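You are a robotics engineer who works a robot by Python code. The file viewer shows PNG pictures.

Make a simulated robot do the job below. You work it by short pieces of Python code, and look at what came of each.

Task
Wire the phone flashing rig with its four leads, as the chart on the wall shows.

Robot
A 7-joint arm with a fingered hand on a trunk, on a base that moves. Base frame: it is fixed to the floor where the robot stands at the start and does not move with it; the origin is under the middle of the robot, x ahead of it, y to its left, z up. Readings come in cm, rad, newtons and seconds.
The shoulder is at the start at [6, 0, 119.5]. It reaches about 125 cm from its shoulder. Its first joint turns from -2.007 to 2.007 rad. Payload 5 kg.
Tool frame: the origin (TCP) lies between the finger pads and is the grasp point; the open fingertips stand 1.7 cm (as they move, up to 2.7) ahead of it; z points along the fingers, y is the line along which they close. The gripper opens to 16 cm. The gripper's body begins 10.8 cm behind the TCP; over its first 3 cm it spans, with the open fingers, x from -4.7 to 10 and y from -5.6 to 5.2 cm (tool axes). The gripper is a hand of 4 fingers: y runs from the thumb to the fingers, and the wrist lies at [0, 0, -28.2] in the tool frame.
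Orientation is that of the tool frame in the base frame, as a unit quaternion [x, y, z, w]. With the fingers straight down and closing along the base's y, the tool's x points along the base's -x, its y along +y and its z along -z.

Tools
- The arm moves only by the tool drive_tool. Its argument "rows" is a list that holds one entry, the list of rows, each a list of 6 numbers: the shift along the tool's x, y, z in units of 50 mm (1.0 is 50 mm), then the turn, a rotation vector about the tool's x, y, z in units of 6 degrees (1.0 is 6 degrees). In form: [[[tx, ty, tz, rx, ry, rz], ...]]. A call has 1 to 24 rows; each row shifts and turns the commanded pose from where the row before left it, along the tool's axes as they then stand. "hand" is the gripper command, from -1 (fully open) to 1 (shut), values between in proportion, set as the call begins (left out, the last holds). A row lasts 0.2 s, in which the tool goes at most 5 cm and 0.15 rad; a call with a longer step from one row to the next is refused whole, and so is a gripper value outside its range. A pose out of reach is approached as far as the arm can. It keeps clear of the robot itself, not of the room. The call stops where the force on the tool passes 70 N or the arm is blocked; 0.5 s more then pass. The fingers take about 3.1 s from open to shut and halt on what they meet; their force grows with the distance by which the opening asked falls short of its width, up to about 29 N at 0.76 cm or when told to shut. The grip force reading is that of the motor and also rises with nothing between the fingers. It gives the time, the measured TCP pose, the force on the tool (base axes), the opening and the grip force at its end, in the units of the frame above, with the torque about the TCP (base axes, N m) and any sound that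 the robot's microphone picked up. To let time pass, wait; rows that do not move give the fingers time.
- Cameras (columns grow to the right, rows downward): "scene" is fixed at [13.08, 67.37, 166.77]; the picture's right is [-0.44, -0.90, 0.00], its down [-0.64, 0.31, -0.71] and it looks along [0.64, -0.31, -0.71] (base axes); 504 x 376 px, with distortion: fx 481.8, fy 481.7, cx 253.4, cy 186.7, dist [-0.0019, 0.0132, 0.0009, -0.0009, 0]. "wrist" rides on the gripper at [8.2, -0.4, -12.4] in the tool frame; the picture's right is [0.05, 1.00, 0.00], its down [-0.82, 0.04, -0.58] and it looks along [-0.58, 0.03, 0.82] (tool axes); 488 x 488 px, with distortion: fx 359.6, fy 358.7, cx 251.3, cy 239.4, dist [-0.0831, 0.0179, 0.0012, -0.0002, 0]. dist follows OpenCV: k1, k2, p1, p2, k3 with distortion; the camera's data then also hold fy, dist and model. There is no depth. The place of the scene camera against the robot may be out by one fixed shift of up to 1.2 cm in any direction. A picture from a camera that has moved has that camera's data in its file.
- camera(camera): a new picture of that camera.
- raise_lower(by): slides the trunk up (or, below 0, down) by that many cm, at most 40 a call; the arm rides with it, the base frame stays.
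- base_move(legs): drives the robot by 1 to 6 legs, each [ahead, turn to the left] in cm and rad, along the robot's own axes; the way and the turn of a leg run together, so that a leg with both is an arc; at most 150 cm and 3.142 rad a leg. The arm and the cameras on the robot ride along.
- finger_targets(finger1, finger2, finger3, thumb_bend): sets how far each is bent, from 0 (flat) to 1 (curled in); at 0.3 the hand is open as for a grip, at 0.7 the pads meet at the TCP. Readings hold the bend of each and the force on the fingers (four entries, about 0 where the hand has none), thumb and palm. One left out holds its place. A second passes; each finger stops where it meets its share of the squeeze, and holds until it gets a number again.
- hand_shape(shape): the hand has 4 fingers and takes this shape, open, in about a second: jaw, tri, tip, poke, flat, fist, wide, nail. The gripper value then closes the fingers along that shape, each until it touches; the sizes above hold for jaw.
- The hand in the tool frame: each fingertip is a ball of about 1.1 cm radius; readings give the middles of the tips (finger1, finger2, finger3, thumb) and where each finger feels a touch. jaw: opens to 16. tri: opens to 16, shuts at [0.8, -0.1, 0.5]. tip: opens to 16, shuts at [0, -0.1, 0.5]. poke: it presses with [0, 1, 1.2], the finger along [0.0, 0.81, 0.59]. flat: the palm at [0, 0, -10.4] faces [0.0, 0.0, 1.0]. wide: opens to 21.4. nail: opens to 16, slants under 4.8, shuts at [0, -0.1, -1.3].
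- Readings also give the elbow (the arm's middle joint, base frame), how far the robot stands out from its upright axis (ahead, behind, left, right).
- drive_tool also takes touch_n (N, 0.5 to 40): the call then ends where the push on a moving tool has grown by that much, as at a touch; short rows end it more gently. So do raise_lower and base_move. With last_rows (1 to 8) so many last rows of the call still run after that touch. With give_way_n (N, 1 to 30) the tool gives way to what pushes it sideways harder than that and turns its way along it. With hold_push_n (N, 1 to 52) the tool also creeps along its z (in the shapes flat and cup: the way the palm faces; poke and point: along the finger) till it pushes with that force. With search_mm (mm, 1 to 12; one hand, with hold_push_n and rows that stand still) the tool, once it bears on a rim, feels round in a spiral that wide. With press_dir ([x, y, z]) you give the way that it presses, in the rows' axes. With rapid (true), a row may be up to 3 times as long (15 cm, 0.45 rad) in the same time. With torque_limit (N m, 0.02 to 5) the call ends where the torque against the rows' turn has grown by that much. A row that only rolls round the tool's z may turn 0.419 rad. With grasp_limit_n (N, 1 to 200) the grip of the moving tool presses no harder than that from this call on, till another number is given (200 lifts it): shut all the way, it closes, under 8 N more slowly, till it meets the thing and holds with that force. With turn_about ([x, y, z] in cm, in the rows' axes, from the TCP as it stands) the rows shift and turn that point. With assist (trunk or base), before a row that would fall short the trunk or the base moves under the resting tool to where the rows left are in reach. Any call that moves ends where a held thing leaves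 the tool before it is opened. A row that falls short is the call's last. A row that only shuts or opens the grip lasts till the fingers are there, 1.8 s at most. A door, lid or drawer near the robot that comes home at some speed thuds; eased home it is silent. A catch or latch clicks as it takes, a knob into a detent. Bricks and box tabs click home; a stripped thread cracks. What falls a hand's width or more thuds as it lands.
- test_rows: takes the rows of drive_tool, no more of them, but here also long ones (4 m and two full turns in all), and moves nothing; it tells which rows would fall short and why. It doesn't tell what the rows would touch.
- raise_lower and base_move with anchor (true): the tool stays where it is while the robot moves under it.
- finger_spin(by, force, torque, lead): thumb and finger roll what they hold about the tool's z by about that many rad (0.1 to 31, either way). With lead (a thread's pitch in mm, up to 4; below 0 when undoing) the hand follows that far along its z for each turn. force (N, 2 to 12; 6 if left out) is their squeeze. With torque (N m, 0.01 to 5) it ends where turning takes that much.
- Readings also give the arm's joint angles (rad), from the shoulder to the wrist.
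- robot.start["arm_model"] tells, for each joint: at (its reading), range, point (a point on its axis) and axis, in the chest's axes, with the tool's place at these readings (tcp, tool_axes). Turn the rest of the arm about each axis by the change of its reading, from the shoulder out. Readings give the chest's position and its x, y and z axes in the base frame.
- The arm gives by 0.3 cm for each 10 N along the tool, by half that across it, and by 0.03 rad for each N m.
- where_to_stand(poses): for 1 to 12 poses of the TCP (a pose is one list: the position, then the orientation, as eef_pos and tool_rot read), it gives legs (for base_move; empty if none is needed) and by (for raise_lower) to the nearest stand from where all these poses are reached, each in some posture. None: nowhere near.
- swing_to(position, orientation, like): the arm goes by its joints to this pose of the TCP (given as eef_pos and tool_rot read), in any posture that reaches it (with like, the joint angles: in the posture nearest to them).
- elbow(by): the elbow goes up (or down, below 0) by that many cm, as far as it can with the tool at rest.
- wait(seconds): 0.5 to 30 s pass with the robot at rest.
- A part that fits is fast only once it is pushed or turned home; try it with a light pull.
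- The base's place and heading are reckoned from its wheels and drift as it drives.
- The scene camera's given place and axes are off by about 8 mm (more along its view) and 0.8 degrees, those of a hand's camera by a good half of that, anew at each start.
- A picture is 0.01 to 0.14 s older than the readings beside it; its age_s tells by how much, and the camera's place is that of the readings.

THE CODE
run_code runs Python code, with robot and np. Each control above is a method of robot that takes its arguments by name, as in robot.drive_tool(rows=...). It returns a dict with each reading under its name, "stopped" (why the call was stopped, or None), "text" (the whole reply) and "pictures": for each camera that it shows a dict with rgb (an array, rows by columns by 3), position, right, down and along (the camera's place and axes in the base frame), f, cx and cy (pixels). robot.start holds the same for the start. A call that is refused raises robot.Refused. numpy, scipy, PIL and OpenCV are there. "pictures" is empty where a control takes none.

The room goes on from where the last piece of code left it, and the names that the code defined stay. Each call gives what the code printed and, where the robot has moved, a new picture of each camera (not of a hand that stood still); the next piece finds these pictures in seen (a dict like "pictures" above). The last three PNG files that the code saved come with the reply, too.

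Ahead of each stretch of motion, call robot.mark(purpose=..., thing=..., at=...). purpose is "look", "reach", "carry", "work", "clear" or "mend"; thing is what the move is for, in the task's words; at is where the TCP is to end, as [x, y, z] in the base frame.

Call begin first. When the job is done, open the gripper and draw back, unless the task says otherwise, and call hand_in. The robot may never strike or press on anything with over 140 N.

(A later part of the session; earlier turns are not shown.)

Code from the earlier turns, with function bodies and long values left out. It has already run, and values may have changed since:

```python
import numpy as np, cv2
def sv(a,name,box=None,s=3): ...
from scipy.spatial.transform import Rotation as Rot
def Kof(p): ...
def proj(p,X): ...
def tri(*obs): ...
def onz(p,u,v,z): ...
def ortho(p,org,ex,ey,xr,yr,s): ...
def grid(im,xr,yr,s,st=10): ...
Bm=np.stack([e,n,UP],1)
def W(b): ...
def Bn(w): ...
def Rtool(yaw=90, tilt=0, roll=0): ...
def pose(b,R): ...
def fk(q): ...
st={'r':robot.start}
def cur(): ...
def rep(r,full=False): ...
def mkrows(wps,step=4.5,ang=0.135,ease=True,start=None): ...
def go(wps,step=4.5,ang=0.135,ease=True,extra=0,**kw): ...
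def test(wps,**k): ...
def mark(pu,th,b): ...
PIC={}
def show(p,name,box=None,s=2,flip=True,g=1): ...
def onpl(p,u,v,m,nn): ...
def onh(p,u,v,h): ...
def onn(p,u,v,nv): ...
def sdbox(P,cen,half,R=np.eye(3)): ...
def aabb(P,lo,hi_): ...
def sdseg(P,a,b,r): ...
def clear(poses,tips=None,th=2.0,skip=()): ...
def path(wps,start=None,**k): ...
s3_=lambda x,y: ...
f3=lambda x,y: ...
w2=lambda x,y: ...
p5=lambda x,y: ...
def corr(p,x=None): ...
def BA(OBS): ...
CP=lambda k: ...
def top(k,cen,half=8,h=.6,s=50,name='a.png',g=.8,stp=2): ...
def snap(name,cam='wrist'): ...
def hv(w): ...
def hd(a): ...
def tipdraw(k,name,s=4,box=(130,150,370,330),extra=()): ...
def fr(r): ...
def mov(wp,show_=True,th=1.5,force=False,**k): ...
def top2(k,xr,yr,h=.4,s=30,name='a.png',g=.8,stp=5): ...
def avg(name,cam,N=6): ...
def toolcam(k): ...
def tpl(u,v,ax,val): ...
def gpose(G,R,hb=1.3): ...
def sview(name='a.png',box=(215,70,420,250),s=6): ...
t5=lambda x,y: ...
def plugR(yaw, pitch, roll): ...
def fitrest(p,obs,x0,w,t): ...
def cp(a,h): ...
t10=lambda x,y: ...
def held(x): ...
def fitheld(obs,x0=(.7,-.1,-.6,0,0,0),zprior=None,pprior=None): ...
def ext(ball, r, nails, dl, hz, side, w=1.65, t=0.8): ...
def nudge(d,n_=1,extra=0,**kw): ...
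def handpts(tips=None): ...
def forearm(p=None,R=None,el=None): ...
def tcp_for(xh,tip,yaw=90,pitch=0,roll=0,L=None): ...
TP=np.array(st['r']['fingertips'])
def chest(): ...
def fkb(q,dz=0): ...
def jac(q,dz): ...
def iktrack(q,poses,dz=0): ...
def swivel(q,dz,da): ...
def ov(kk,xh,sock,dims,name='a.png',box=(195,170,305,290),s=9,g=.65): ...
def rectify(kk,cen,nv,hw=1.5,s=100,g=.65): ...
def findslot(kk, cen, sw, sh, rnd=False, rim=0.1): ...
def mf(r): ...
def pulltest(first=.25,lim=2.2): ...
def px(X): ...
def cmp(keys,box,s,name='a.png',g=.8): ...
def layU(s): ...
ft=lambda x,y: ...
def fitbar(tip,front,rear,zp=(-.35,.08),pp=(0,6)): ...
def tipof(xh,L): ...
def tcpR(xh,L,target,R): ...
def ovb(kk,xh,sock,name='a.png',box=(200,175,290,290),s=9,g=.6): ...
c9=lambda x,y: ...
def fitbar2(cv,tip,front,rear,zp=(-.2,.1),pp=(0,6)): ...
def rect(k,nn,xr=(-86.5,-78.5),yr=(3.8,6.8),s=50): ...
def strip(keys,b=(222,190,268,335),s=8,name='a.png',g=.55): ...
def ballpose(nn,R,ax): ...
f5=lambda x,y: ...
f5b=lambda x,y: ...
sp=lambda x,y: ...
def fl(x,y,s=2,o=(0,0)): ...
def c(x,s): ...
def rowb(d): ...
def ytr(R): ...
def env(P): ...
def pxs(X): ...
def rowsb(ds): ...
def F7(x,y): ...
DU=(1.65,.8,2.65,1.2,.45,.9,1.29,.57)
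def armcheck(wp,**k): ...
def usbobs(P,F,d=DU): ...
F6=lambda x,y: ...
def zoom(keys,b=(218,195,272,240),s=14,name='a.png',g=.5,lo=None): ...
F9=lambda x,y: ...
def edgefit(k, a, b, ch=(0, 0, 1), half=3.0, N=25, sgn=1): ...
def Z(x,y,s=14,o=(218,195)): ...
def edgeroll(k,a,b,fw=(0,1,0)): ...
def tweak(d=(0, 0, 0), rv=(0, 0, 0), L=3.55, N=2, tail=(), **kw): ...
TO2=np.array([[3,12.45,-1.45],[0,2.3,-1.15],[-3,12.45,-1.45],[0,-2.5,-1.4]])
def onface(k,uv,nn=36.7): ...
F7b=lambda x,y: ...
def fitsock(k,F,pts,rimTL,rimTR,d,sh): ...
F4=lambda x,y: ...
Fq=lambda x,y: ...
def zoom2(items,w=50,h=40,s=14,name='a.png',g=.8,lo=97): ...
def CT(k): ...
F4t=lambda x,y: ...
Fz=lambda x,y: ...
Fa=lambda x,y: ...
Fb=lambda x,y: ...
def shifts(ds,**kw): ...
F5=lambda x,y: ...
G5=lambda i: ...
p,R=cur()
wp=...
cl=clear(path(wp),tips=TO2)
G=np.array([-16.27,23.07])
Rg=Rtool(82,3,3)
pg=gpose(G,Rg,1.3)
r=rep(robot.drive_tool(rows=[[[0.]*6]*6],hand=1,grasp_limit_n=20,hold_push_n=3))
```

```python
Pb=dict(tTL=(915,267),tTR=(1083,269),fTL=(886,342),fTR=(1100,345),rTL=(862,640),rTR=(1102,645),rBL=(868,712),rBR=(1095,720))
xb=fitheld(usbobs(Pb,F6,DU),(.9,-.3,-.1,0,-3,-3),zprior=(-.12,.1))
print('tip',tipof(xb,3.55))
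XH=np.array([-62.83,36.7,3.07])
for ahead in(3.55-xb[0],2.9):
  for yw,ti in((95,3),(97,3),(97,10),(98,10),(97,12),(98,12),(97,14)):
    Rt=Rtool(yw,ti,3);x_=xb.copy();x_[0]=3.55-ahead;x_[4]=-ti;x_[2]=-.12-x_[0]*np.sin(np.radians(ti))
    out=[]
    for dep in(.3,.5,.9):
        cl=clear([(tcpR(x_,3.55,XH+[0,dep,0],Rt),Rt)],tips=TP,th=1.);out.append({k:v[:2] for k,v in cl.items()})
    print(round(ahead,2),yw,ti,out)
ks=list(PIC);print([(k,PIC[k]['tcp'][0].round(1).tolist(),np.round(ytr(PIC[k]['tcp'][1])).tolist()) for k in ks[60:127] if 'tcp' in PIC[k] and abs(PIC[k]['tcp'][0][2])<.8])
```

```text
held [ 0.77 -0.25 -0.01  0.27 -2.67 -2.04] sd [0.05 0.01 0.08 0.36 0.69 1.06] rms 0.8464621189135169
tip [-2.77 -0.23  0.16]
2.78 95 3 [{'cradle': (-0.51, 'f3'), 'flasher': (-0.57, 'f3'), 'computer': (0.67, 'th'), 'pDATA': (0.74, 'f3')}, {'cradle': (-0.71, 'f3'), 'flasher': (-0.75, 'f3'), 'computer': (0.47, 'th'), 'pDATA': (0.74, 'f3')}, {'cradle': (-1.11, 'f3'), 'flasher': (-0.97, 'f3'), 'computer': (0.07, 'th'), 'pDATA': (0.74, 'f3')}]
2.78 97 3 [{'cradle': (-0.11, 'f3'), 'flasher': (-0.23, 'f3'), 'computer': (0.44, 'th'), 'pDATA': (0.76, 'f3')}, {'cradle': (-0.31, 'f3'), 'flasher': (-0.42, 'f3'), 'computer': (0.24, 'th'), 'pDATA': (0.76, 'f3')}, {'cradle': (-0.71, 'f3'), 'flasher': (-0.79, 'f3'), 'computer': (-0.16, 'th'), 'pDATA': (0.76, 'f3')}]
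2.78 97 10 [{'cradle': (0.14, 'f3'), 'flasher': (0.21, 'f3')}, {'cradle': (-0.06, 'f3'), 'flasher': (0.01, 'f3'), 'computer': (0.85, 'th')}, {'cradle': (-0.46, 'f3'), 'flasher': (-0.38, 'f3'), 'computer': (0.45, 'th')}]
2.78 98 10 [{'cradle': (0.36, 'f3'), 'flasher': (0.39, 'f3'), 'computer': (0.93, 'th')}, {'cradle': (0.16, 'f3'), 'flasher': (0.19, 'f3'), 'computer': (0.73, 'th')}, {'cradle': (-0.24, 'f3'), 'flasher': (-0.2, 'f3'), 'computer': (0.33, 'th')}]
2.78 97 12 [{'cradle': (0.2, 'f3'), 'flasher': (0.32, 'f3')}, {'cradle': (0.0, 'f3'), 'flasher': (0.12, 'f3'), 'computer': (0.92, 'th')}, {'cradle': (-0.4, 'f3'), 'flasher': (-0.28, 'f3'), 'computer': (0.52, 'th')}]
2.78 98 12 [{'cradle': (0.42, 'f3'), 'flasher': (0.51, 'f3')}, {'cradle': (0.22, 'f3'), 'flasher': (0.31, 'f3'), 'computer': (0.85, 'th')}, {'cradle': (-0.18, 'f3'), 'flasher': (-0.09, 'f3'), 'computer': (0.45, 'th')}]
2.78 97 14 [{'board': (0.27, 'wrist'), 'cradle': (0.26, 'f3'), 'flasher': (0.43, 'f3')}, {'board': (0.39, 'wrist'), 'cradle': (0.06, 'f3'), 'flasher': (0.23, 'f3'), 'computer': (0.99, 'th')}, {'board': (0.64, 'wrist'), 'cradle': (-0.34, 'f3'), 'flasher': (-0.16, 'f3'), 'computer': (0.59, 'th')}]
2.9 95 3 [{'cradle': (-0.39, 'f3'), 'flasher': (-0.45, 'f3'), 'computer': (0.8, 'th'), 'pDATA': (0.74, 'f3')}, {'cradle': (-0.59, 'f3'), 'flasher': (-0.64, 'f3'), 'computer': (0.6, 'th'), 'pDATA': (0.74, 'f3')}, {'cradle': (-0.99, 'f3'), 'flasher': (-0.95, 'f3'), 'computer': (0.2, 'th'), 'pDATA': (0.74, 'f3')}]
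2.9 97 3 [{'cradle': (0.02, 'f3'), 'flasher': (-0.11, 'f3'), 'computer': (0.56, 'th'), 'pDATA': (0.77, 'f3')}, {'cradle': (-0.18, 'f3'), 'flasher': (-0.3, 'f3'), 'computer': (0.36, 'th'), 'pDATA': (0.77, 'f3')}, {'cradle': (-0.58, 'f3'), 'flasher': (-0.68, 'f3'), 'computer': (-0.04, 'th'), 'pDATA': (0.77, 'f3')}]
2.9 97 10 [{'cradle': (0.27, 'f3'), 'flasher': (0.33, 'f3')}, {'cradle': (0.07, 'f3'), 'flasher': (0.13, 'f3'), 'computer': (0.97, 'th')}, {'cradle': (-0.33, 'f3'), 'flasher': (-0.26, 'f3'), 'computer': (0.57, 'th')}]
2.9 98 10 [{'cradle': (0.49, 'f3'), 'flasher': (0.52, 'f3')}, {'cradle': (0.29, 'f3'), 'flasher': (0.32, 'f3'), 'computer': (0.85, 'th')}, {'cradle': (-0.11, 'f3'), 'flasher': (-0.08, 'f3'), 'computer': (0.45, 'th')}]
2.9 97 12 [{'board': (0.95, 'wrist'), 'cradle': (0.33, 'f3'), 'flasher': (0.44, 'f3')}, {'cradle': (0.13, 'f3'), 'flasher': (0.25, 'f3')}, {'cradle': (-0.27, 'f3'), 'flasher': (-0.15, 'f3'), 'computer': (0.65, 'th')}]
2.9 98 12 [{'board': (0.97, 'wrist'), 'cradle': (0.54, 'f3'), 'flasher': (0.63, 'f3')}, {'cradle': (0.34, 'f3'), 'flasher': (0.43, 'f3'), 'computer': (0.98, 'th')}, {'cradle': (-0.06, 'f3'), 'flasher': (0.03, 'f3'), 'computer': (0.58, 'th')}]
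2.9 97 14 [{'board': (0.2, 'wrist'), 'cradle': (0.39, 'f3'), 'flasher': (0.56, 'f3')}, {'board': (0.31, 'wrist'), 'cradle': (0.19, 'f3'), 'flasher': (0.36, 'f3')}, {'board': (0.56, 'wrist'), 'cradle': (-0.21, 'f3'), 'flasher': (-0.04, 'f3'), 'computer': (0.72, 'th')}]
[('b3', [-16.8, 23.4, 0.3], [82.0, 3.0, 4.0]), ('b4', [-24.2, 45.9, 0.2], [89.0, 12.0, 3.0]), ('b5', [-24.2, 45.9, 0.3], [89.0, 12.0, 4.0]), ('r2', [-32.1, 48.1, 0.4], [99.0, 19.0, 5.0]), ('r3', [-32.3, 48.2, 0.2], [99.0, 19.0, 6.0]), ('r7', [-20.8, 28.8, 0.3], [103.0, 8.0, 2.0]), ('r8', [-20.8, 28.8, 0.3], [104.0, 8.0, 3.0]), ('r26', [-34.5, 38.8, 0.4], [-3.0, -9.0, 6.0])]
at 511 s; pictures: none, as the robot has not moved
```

```python
r=robot.finger_targets(finger1=0,finger3=0);rep(r);print(r.get('touch'),r['fingertips'],r['finger forces'],r['bend'])
avg('b4_','wrist',4)
strip(['b3','b4_'],(190,170,300,335),6,g=.65)
```

```text
t 512.3 stop None tcp [-16.66  23.16   0.02] z [-0.05  0.06 -1.  ] x [-0.14 -0.99 -0.05] F [-0.08 -0.35  0.6 ] w 12.73 gf 15.6
[None, [-0.04, 0.6, -0.73], None, [0.02, -1.0, -0.81]] [[3.04, 12.0, -1.1], [-0.05, 1.23, -1.16], [-3.06, 12.55, -1.54], [0.04, -1.88, -1.39]] [0.1, 15.5, 0.1, 0.1, 15.5, 0.1] [0.05, 0.73, 0.02, 0.57]
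at 512 s; pictures: scene, wrist, a.png
```

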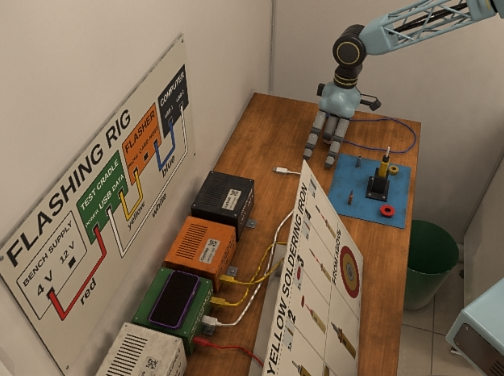

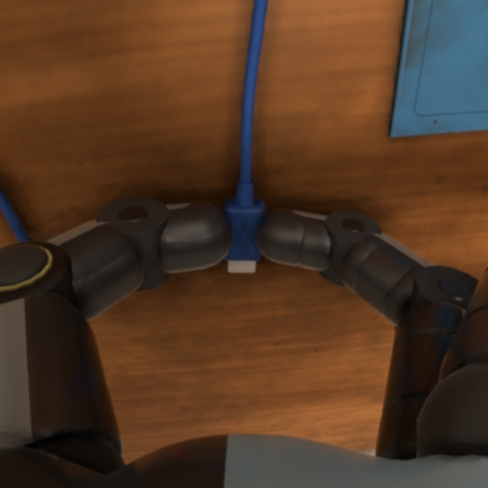

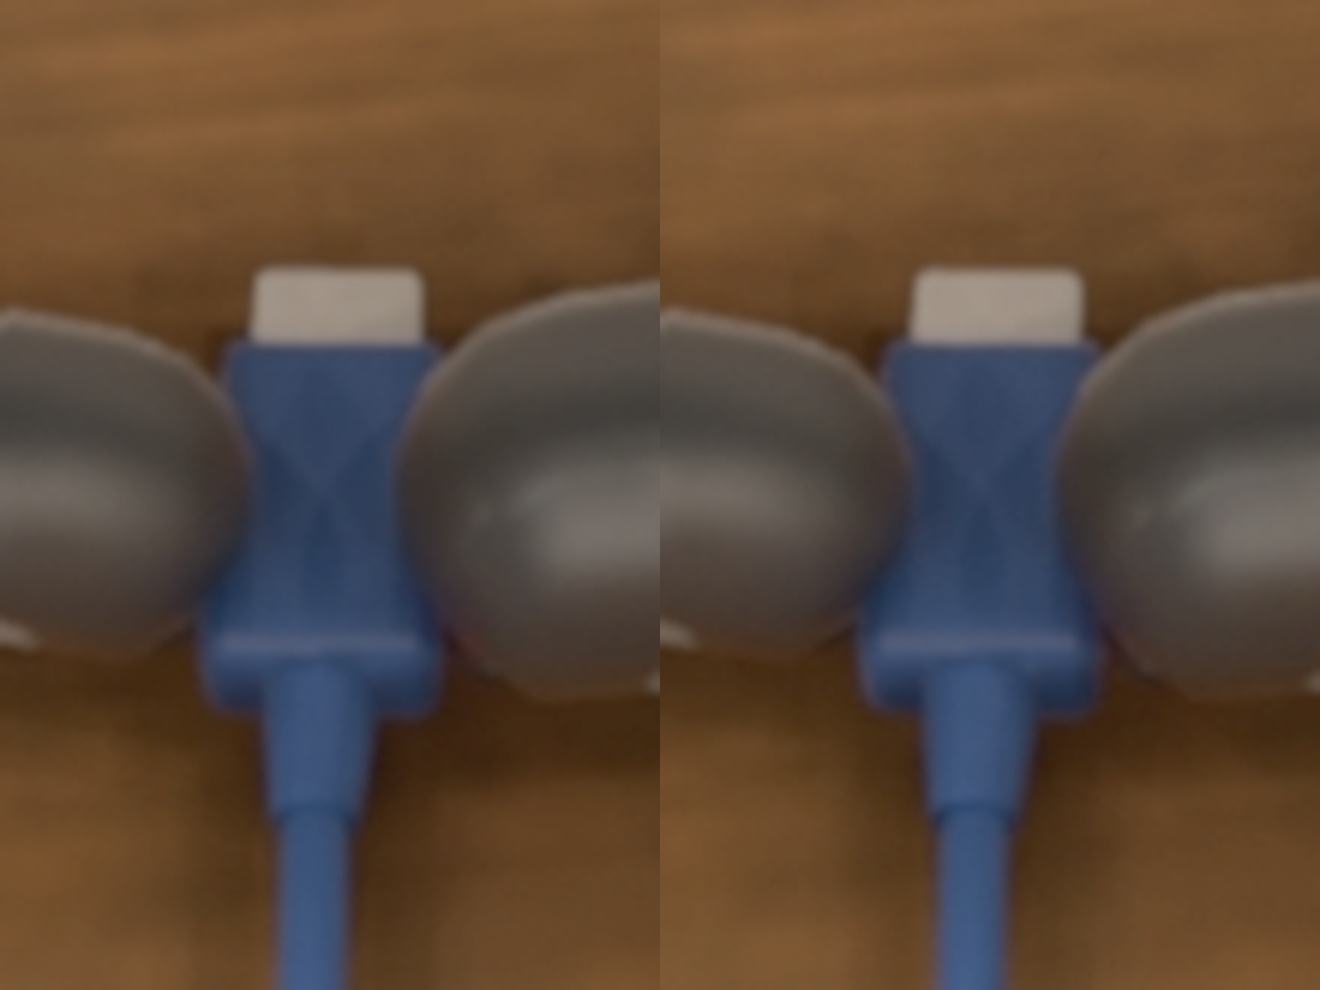

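```python
p,R=cur();pv=np.array([0,-.2,-.5]);R1=R@Rot.from_rotvec([0,-np.radians(9),0]).as_matrix()
p1=p+Bm.T@R@pv-Bm.T@R1@pv+[0,0,-.18]
mark('reach','blue lead',p1)
r=go([(p1,R1)],ang=.04,ease=False,extra=2);print(r.get('touch'),r['fingertips'],r['finger forces'],mf(r))
avg('b5_','wrist',6)
strip(['b4_','b5_'],(190,170,300,335),6,g=.65)
```

```text
t 513.6 stop None tcp [-16.79  23.3    0.12] z [-0.02  0.21 -0.98] x [-0.15 -0.97 -0.2 ] F [0.24 0.63 5.  ] w 12.48 gf 18.1
[[3.19, 11.66, 0.1], [-0.03, 0.58, -0.7], None, [0.21, -0.97, -0.74]] [[3.05, 11.8, -0.9], [-0.05, 1.23, -1.16], [-3.01, 12.6, -1.62], [0.04, -1.88, -1.39]] [0.9, 17.5, 0.0, 0.0, 17.4, 0.0] [-0.54  1.1   5.24]
at 514 s; pictures: scene, wrist, a.png
```

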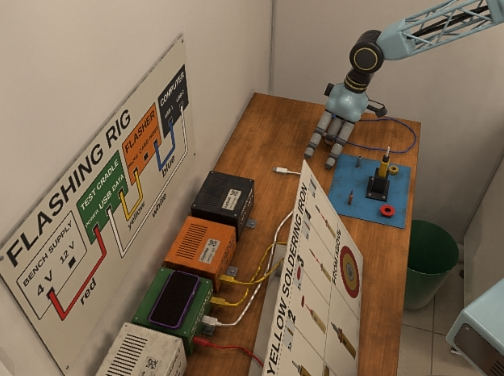

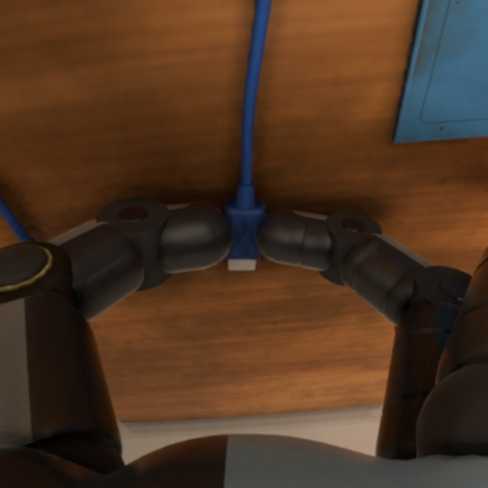

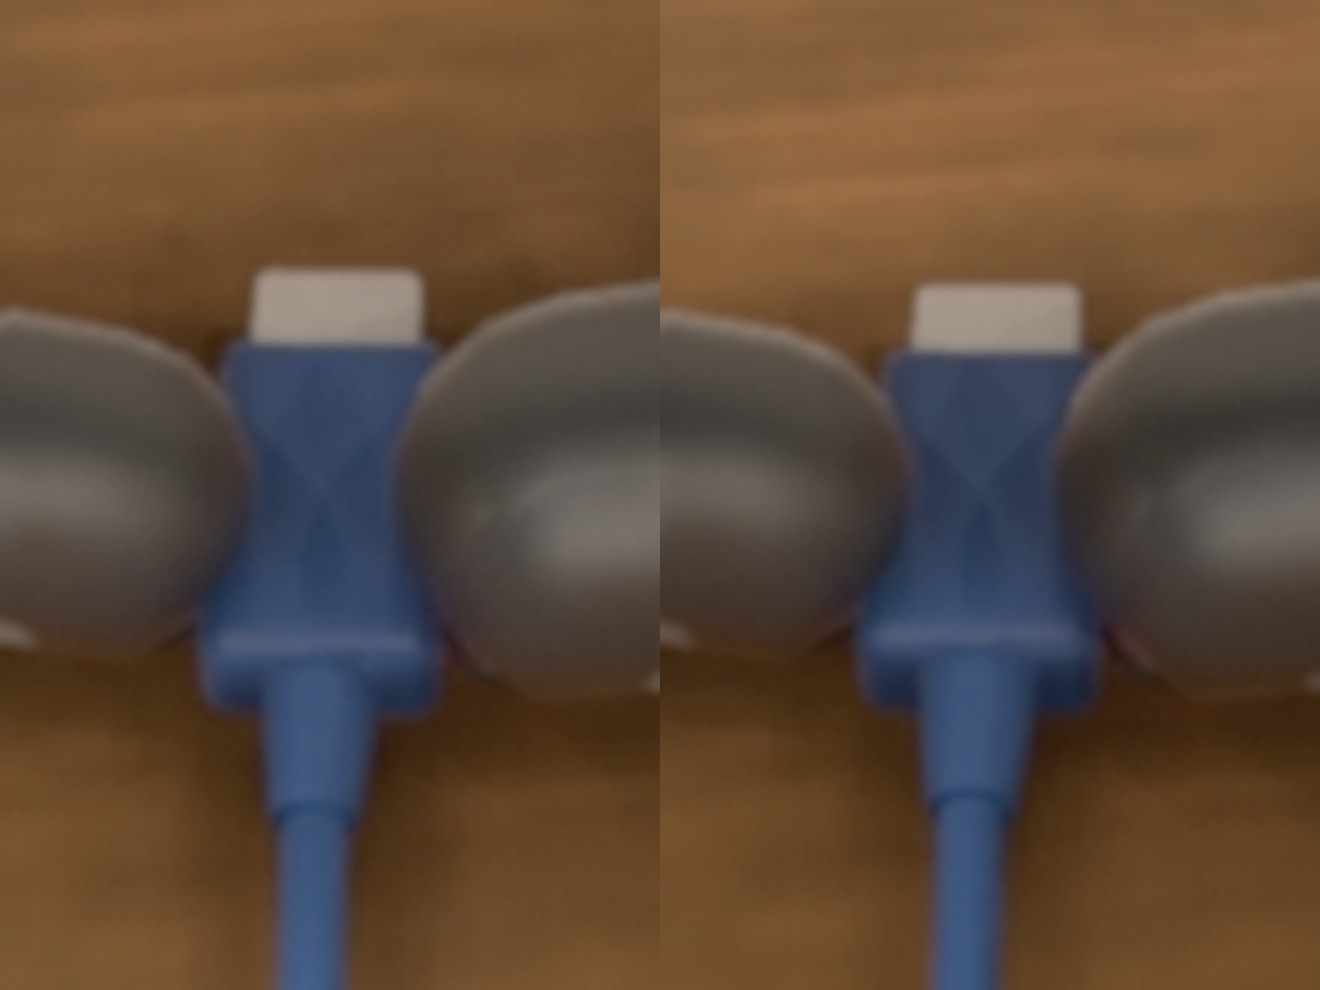

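```python
Pb=dict(tTL=(915,284),tTR=(1081,285),fTL=(886,351),fTR=(1098,354),rTL=(858,628),rTR=(1100,634),rBL=(864,708),rBR=(1093,716))
xb2=fitheld(usbobs(Pb,F6,DU),xb,zprior=(-.12,.1))
p,R=cur();print(ytr(R),(Bm.T@R@held(xb2)[1])[:,0],tipof(xb2,3.55))
```

```text
held [ 0.75 -0.22 -0.06 -0.08 -7.07 -2.24] sd [0.05 0.01 0.09 0.36 0.63 1.  ] rms 0.7957816883142721
[81.99 11.57  3.08] [0.14 0.99 0.08] [-2.77 -0.23  0.37]
at 514 s; pictures: none, as the robot has not moved
```

```python
r=shifts([(0,0,-.11),(0,0,-.11),(0,0,0),(0,0,0)]);print(r.get('touch'),r['fingertips'],r['finger forces'],mf(r))
avg('b6_','wrist',6)
strip(['b5_','b6_'],(190,170,300,335),6,g=.65)
```

```text
t 514.7 stop None tcp [-16.62  23.3    0.06] z [-0.02  0.21 -0.98] x [-0.15 -0.97 -0.2 ] F [-0.5   1.72  8.5 ] w 12.65 gf 19.2
[[3.24, 11.86, 0.02], [0.01, 0.55, -0.82], None, [0.11, -1.05, -0.72]] [[3.07, 11.84, -0.97], [-0.05, 1.23, -1.16], [-3.01, 12.6, -1.62], [0.03, -1.82, -1.51]] [0.5, 19.6, 0.0, 0.0, 19.0, 0.0] [-0.91  0.64  8.6 ]
at 515 s; pictures: scene, wrist, a.png
```

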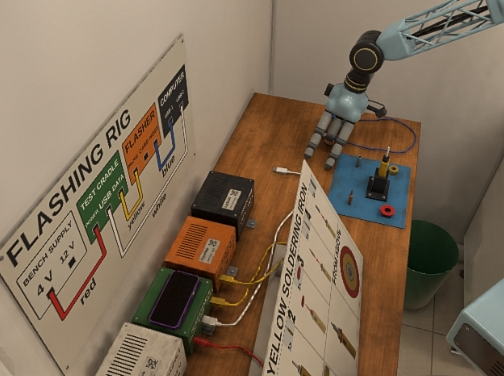

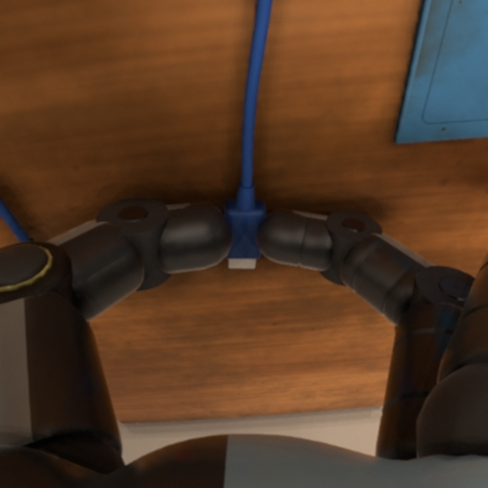

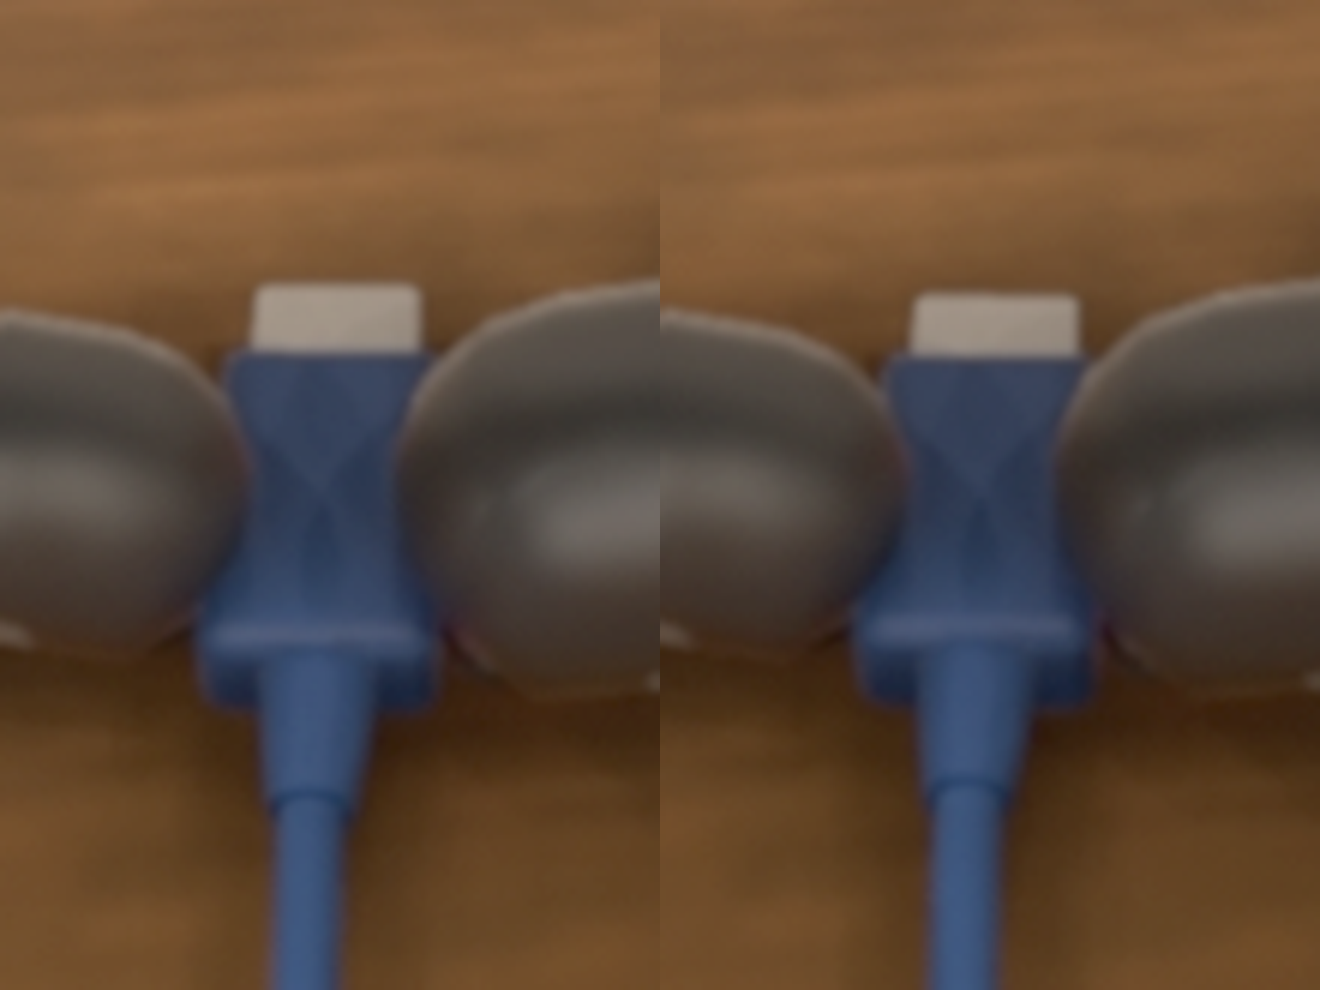

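```python
Pb=dict(tTL=(914,294),tTR=(1079,295),fTL=(885,356),fTR=(1096,359),rTL=(856,620),rTR=(1098,626),rBL=(862,704),rBR=(1091,712))
xh=fitheld(usbobs(Pb,F6,DU),xb2,zprior=(-.15,.1))
p,R=cur()
Rt=Rtool(96.5,10.3,2.3);pt=tcpR(xh,3.55,XH+[0,-1.0,1.0],Rt);print(pt)
wp=[(p+[0,.3,2.5],R),(np.array([-17,32,8.]),Rtool(88,8,3)),(np.array([-21,41,13.]),Rtool(100,3,3)),(np.array([-31,38.5,14.5]),Rtool(106,-1,3)),(np.array([-43,34,12.5]),Rtool(103,-2,3)),(np.array([-54,33,8.5]),Rtool(99,0,3)),(np.array([-61,32.9,5.8]),Rtool(97,5,2.5)),(pt,Rt)]
print(clear(path(wp,step=3.)),armcheck(wp,step=3.))
print(robot.test_rows(rows=[mkrows(wp,step=6,ang=.2)])['text'])
```

```text
held [ 0.73 -0.21 -0.1  -0.2  -9.77 -2.27] sd [0.05 0.01 0.09 0.36 0.6  0.96] rms 0.7967702093308529
[-62.73  32.88   4.08]
{'table': (-0.07, 'f1', 0), 'board': (-0.46, 'cam', 67), 'flasher': (1.57, 'f3', 71), 'cradle': (1.44, 'f3', 72), 'strut': (1.98, 'cam', 75)} ([34.2, 34.4, 34.6, 34.4, 34.3, 34.2, 34.0, 33.5, 32.7, 31.7, 30.5, 29.1, 27.6, 25.8, 23.7, 21.5, 19.3, 17.2, 15.0, 12.9, 10.9, 9.1, 7.5, 6.2, 4.5, 3.1], array([ 0.27,  1.03,  0.92,  2.09, -1.45,  0.63, -0.71]), array([-38.6,   2.9,  63.5]))
every row is in reach
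fingertips at the last pose, as now bent (base frame): [[59.7, 44.1, 84.5], [70.0, 40.1, 84.8], [62.7, 49.1, 86.2], [72.5, 38.1, 85.0]]
at 515 s; pictures: scene, wrist
```

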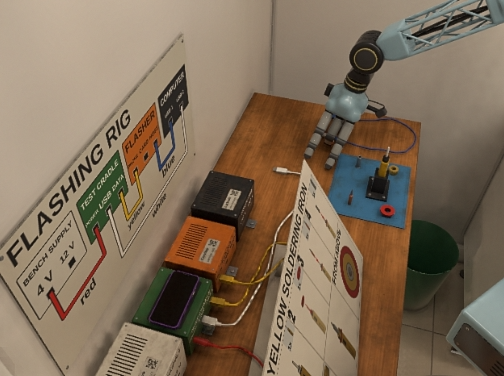

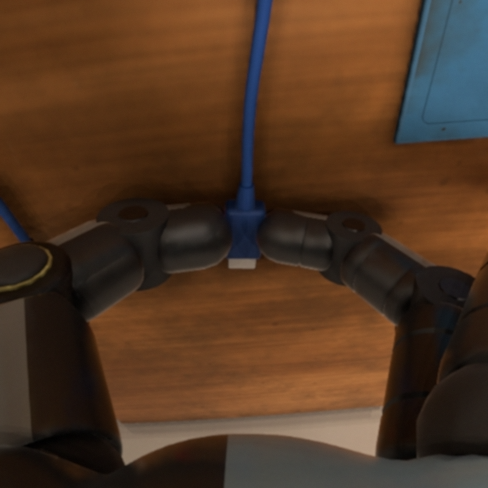

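```python
wp=[(np.array([-17,32,8.]),Rtool(88,8,3)),(np.array([-21,41,13.]),Rtool(100,3,3)),(np.array([-31,38.5,14.]),Rtool(106,-1,3)),(np.array([-42,33.6,10.]),Rtool(102,-2,3)),(np.array([-52,33,6.2]),Rtool(99,-1,3)),(np.array([-60,32.9,5.3]),Rtool(97,3,2.5)),(pt+[0,0,.3],Rt)]
cl=clear(path([(p+[0,.3,2.5],R)]+wp,step=3.));print(cl,clear([(pt+[0,0,.3],Rt)]))
if all(v[0]>.6 for k,v in cl.items() if k!='table'):
    mark('carry','blue lead to FLASHER HOST',pt)
    r=go([(p+[0,.3,2.8],R)],step=.9,ease=False);print(r.get('touch'),r['finger forces'])
    if r['finger forces'][1]>8:
        r=go(wp[:4],step=3.);print(r.get('touch'),r['finger forces'],r['fingertips'])
        avg('b7','wrist',4);avg('s_b7','scene',4);sv(PIC['s_b7']['rgb'],'b.png',(230,85,440,260),6);strip(['b6_','b7'],(190,170,300,335),6,g=.65)
```

```text
{'table': (-0.07, 'f1', 0), 'computer': (1.67, 'th', 61), 'flasher': (1.4, 'f3', 71), 'board': (0.45, 'cam', 68), 'cradle': (1.43, 'f3', 73), 'strut': (1.98, 'cam', 75)} {'board': (0.53, 'cam', 0), 'strut': (1.98, 'cam', 0), 'cradle': (1.48, 'f3', 0), 'flasher': (1.81, 'f3', 0)}
at 515 s; pictures: none, as the robot has not moved
```

```python
mark('carry','blue lead to FLASHER HOST',pt)
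r=go([(p+[0,.3,2.8],R)],step=.9,ease=False);print(r.get('touch'),r['finger forces'])
if r['finger forces'][1]>8:
    print(clear(path(wp[:5],step=3.)))
    r=go(wp[:5],step=3.);print(r.get('touch'),r['finger forces'],r['fingertips'])
    avg('b7','wrist',4);avg('s_b7','scene',4);sv(PIC['s_b7']['rgb'],'b.png',(230,85,440,260),6);strip(['b6_','b7'],(190,170,300,335),6,g=.65)
```

```text
t 516.0 stop None tcp [-16.8   23.57   2.5 ] z [-0.02  0.21 -0.98] x [-0.15 -0.97 -0.2 ] F [ 0.63 -0.24 -0.4 ] w 12.77 gf 15.4
[None, [0.0, 0.59, -0.69], None, [0.15, -0.98, -0.66]] [0.0, 15.2, 0.0, 0.1, 15.2, 0.0]
{'computer': (1.6, 'th', 60), 'flasher': (1.78, 'f3', 60)}
t 520.4 stop None tcp [-51.82  32.98   6.14] z [-0.05 -0.02 -1.  ] x [ 0.16 -0.99  0.01] F [ 0.02  0.57 -0.3 ] w 12.78 gf 15.3
[None, [0.09, 0.59, -0.7], None, [0.07, -1.04, -0.74]] [0.0, 15.2, 0.0, 0.1, 15.1, 0.0] [[3.04, 12.13, -1.13], [-0.05, 1.23, -1.16], [-3.01, 12.6, -1.62], [-0.04, -1.84, -1.41]]
at 520 s; pictures: scene, wrist, b.png, a.png
```

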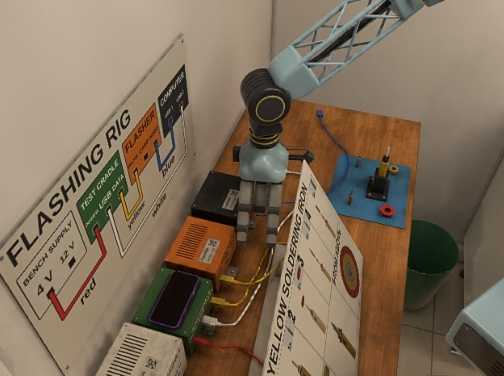

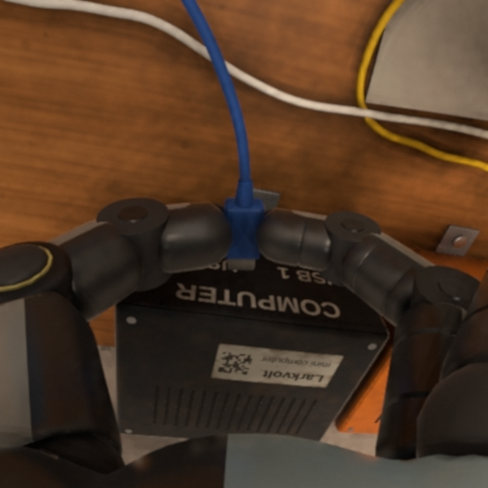

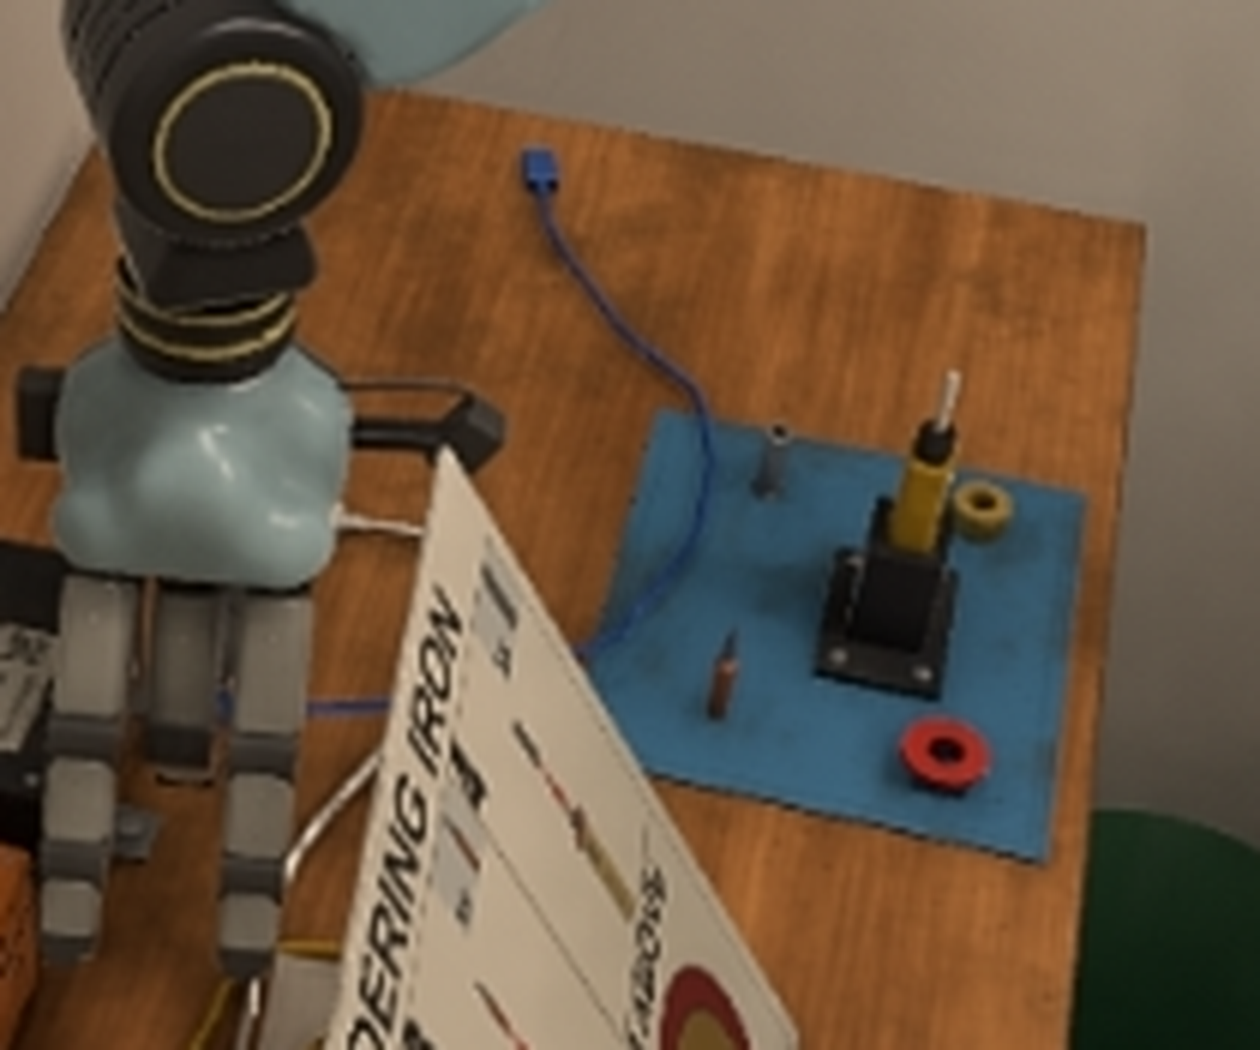

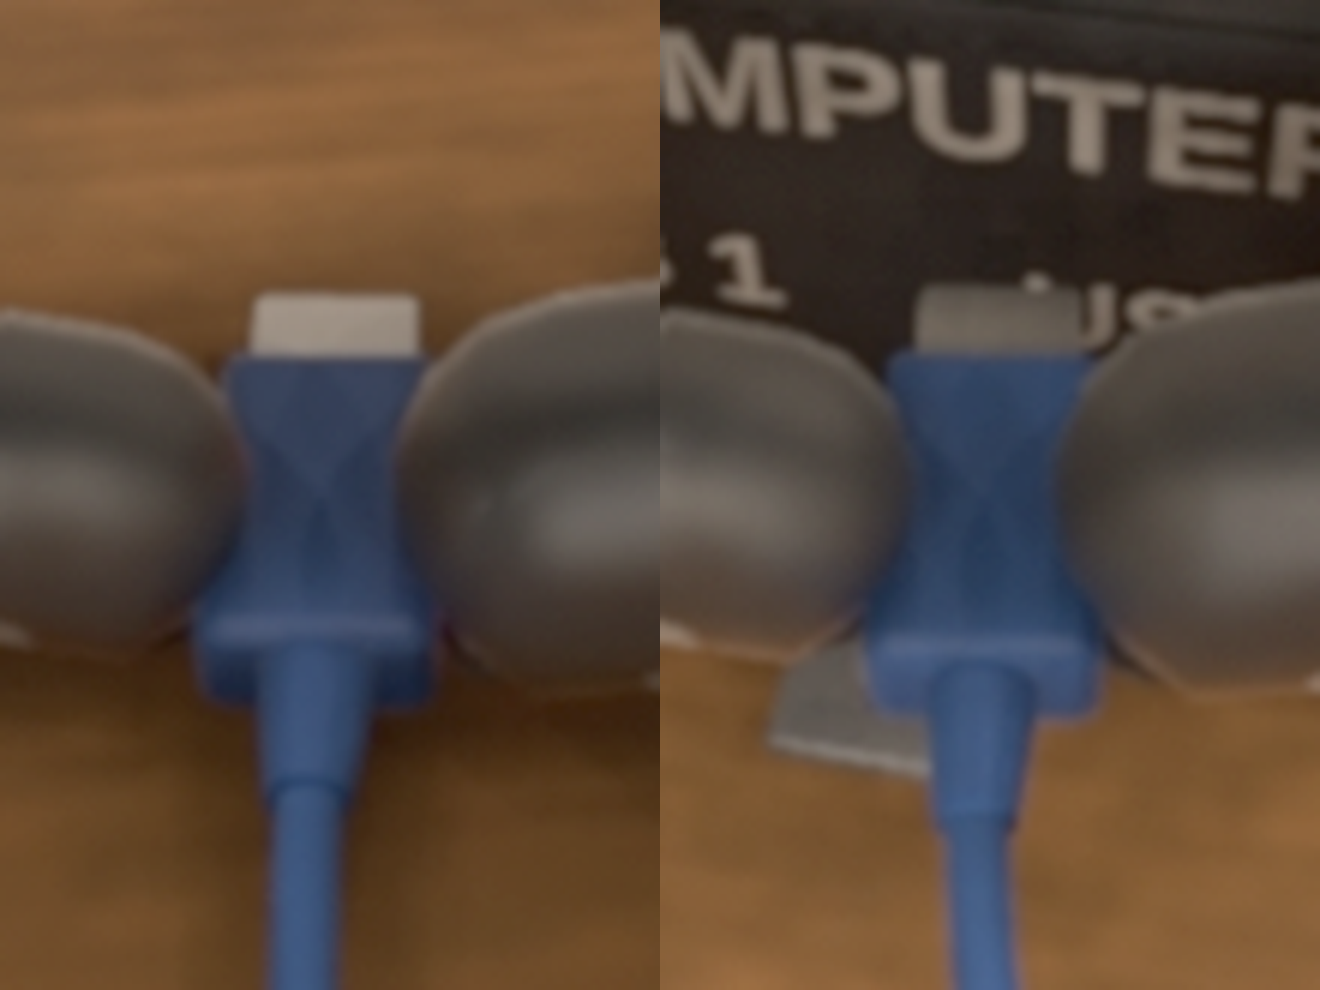

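```python
Pb=dict(tTL=(918,285),tTR=(1082,287),fTL=(888,352),fTR=(1100,355),rTL=(864,637),rTR=(1104,643),rBL=(869,712),rBR=(1096,720))
xh=fitheld(usbobs(Pb,F6,DU),xh,zprior=(-.1,.1));print(tipof(xh,3.55))
for yw,ti in((97,6),(98,6),(98,8),(99,6),(98,10)):
    Rt=Rtool(yw,ti,2.3)
    print(yw,ti,[{k:v[:2] for k,v in clear([(tcpR(xh,3.55,XH+[0,dep,0],Rt),Rt)],th=.8).items()} for dep in(-.6,.3,.5)])
top('s_b7',(-28,22),half=22,h=.4,s=22,name='a.png',stp=4)
```

```text
held [ 0.76 -0.26  0.01  0.26 -5.88 -1.76] sd [0.05 0.01 0.09 0.36 0.65 1.02] rms 0.781555437521267
[-2.78 -0.24  0.37]
97 6 [{}, {'cradle': (0.1, 'f3'), 'flasher': (0.15, 'f3'), 'computer': (0.74, 'th')}, {'cradle': (-0.1, 'f3'), 'flasher': (-0.04, 'f3'), 'computer': (0.54, 'th')}]
98 6 [{}, {'cradle': (0.3, 'f3'), 'flasher': (0.32, 'f3'), 'computer': (0.63, 'th')}, {'cradle': (0.1, 'f3'), 'flasher': (0.13, 'f3'), 'computer': (0.43, 'th')}]
98 8 [{}, {'cradle': (0.4, 'f3'), 'flasher': (0.44, 'f3')}, {'cradle': (0.2, 'f3'), 'flasher': (0.25, 'f3'), 'computer': (0.61, 'th')}]
99 6 [{}, {'cradle': (0.51, 'f3'), 'flasher': (0.5, 'f3'), 'computer': (0.51, 'th')}, {'cradle': (0.31, 'f3'), 'flasher': (0.31, 'f3'), 'computer': (0.31, 'th')}]
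98 10 [{}, {'cradle': (0.49, 'f3'), 'flasher': (0.55, 'f3')}, {'cradle': (0.29, 'f3'), 'flasher': (0.36, 'f3'), 'computer': (0.78, 'th')}]
at 520 s; pictures: a.png
```

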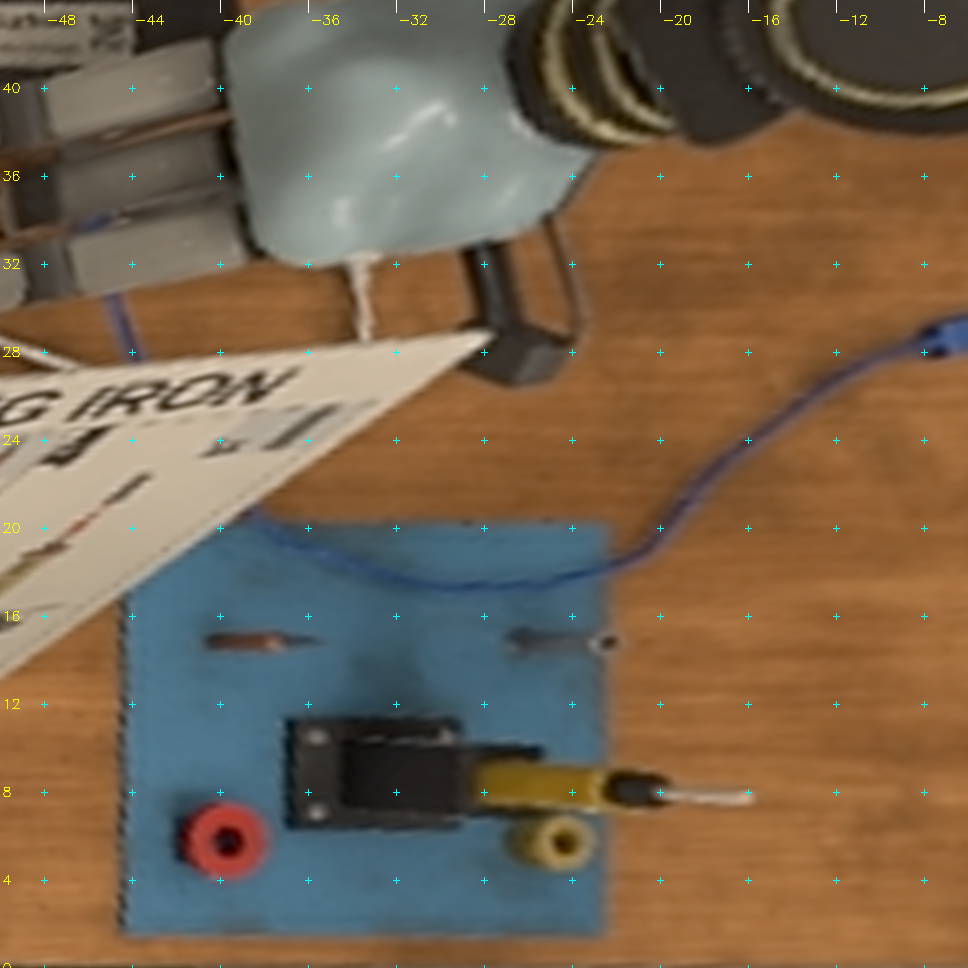

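```python
Rt=Rtool(96.5,6.3,1.8);pt=tcpR(xh,3.55,XH+[0,-.7,0.05],Rt)
wp=[(np.array([-59.5,32.9,4.9]),Rtool(97,2,2.3)),(pt+[0,-.15,.6],Rt),(pt,Rt)]
print(pt,clear(path(wp,step=1.8)))
r=mov(wp,step=1.8,ang=.06);print(r.get('touch'),r['finger forces'])
avg('b8','wrist',6);ov('b8',xh,XH,DU,box=(190,170,310,300),s=7)
```

```text
[-62.75  33.19   3.19] {'flasher': (1.04, 'f3', 24), 'computer': (1.6, 'th', 0), 'board': (0.61, 'cam', 11), 'cradle': (1.01, 'f3', 24), 'strut': (1.89, 'cam', 24), 'pDATA': (0.94, 'f3', 24)}
clear {'board': (0.61, 'cam', 11), 'flasher': (1.04, 'f3', 24), 'cradle': (1.01, 'f3', 24), 'pDATA': (0.94, 'f3', 24)}
t 522.4 stop None tcp [-62.89  33.28   3.2 ] z [-0.05  0.11 -0.99] x [ 0.11 -0.99 -0.11] F [-0.3   1.36 -0.3 ] w 12.83 gf 15.5
[None, [0.02, 0.45, -0.36], None, [0.04, -1.09, -0.21]] [0.0, 14.4, 0.1, 0.1, 16.3, 0.0]
at 522 s; pictures: scene, wrist, a.png
```

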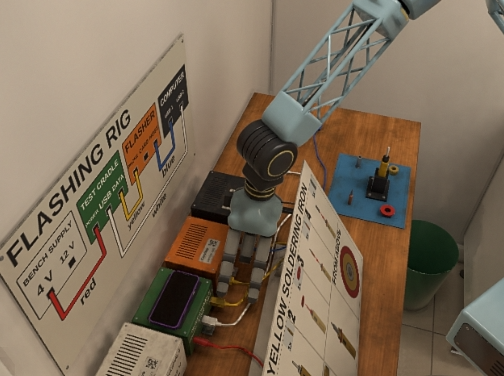

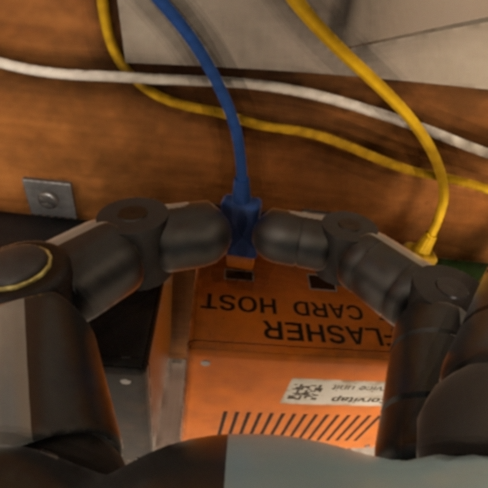

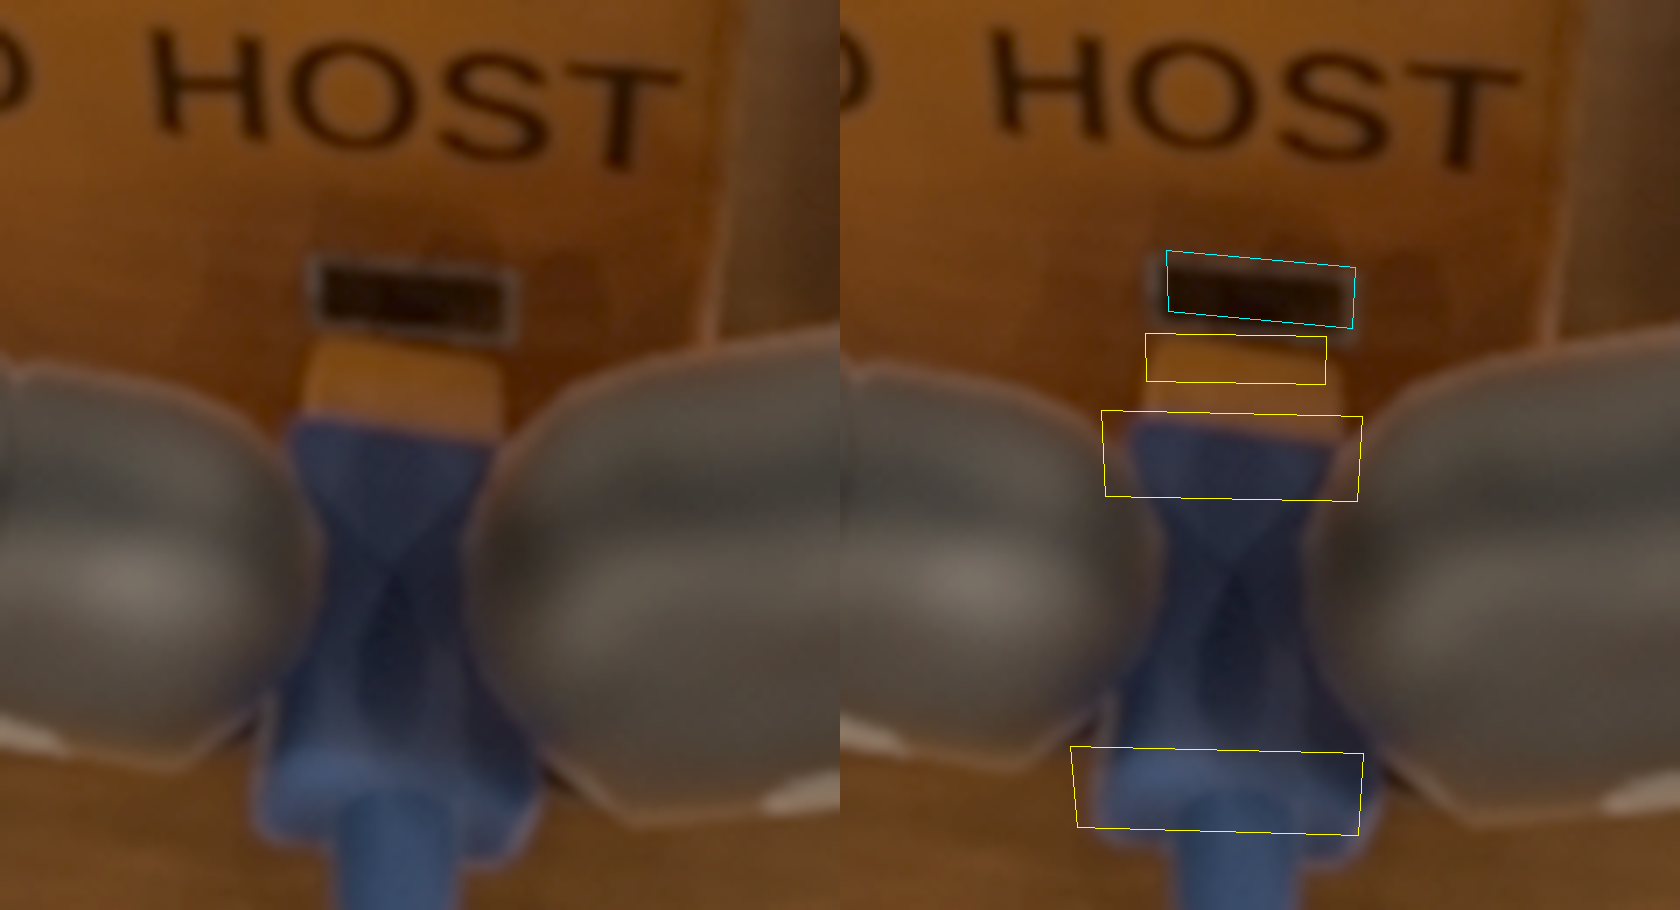

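```python
zoom(['b7','b8'],b=(215,205,280,310),s=11,g=.6,lo=97)
print(st['r']['fingertips'],st['r']['bend'])
```

```text
[[3.04, 12.13, -1.13], [0.02, 1.15, -1.17], [-3.01, 12.6, -1.62], [-0.04, -1.84, -1.41]] [0.04, 0.74, 0.01, 0.57]
at 522 s; pictures: a.png
```

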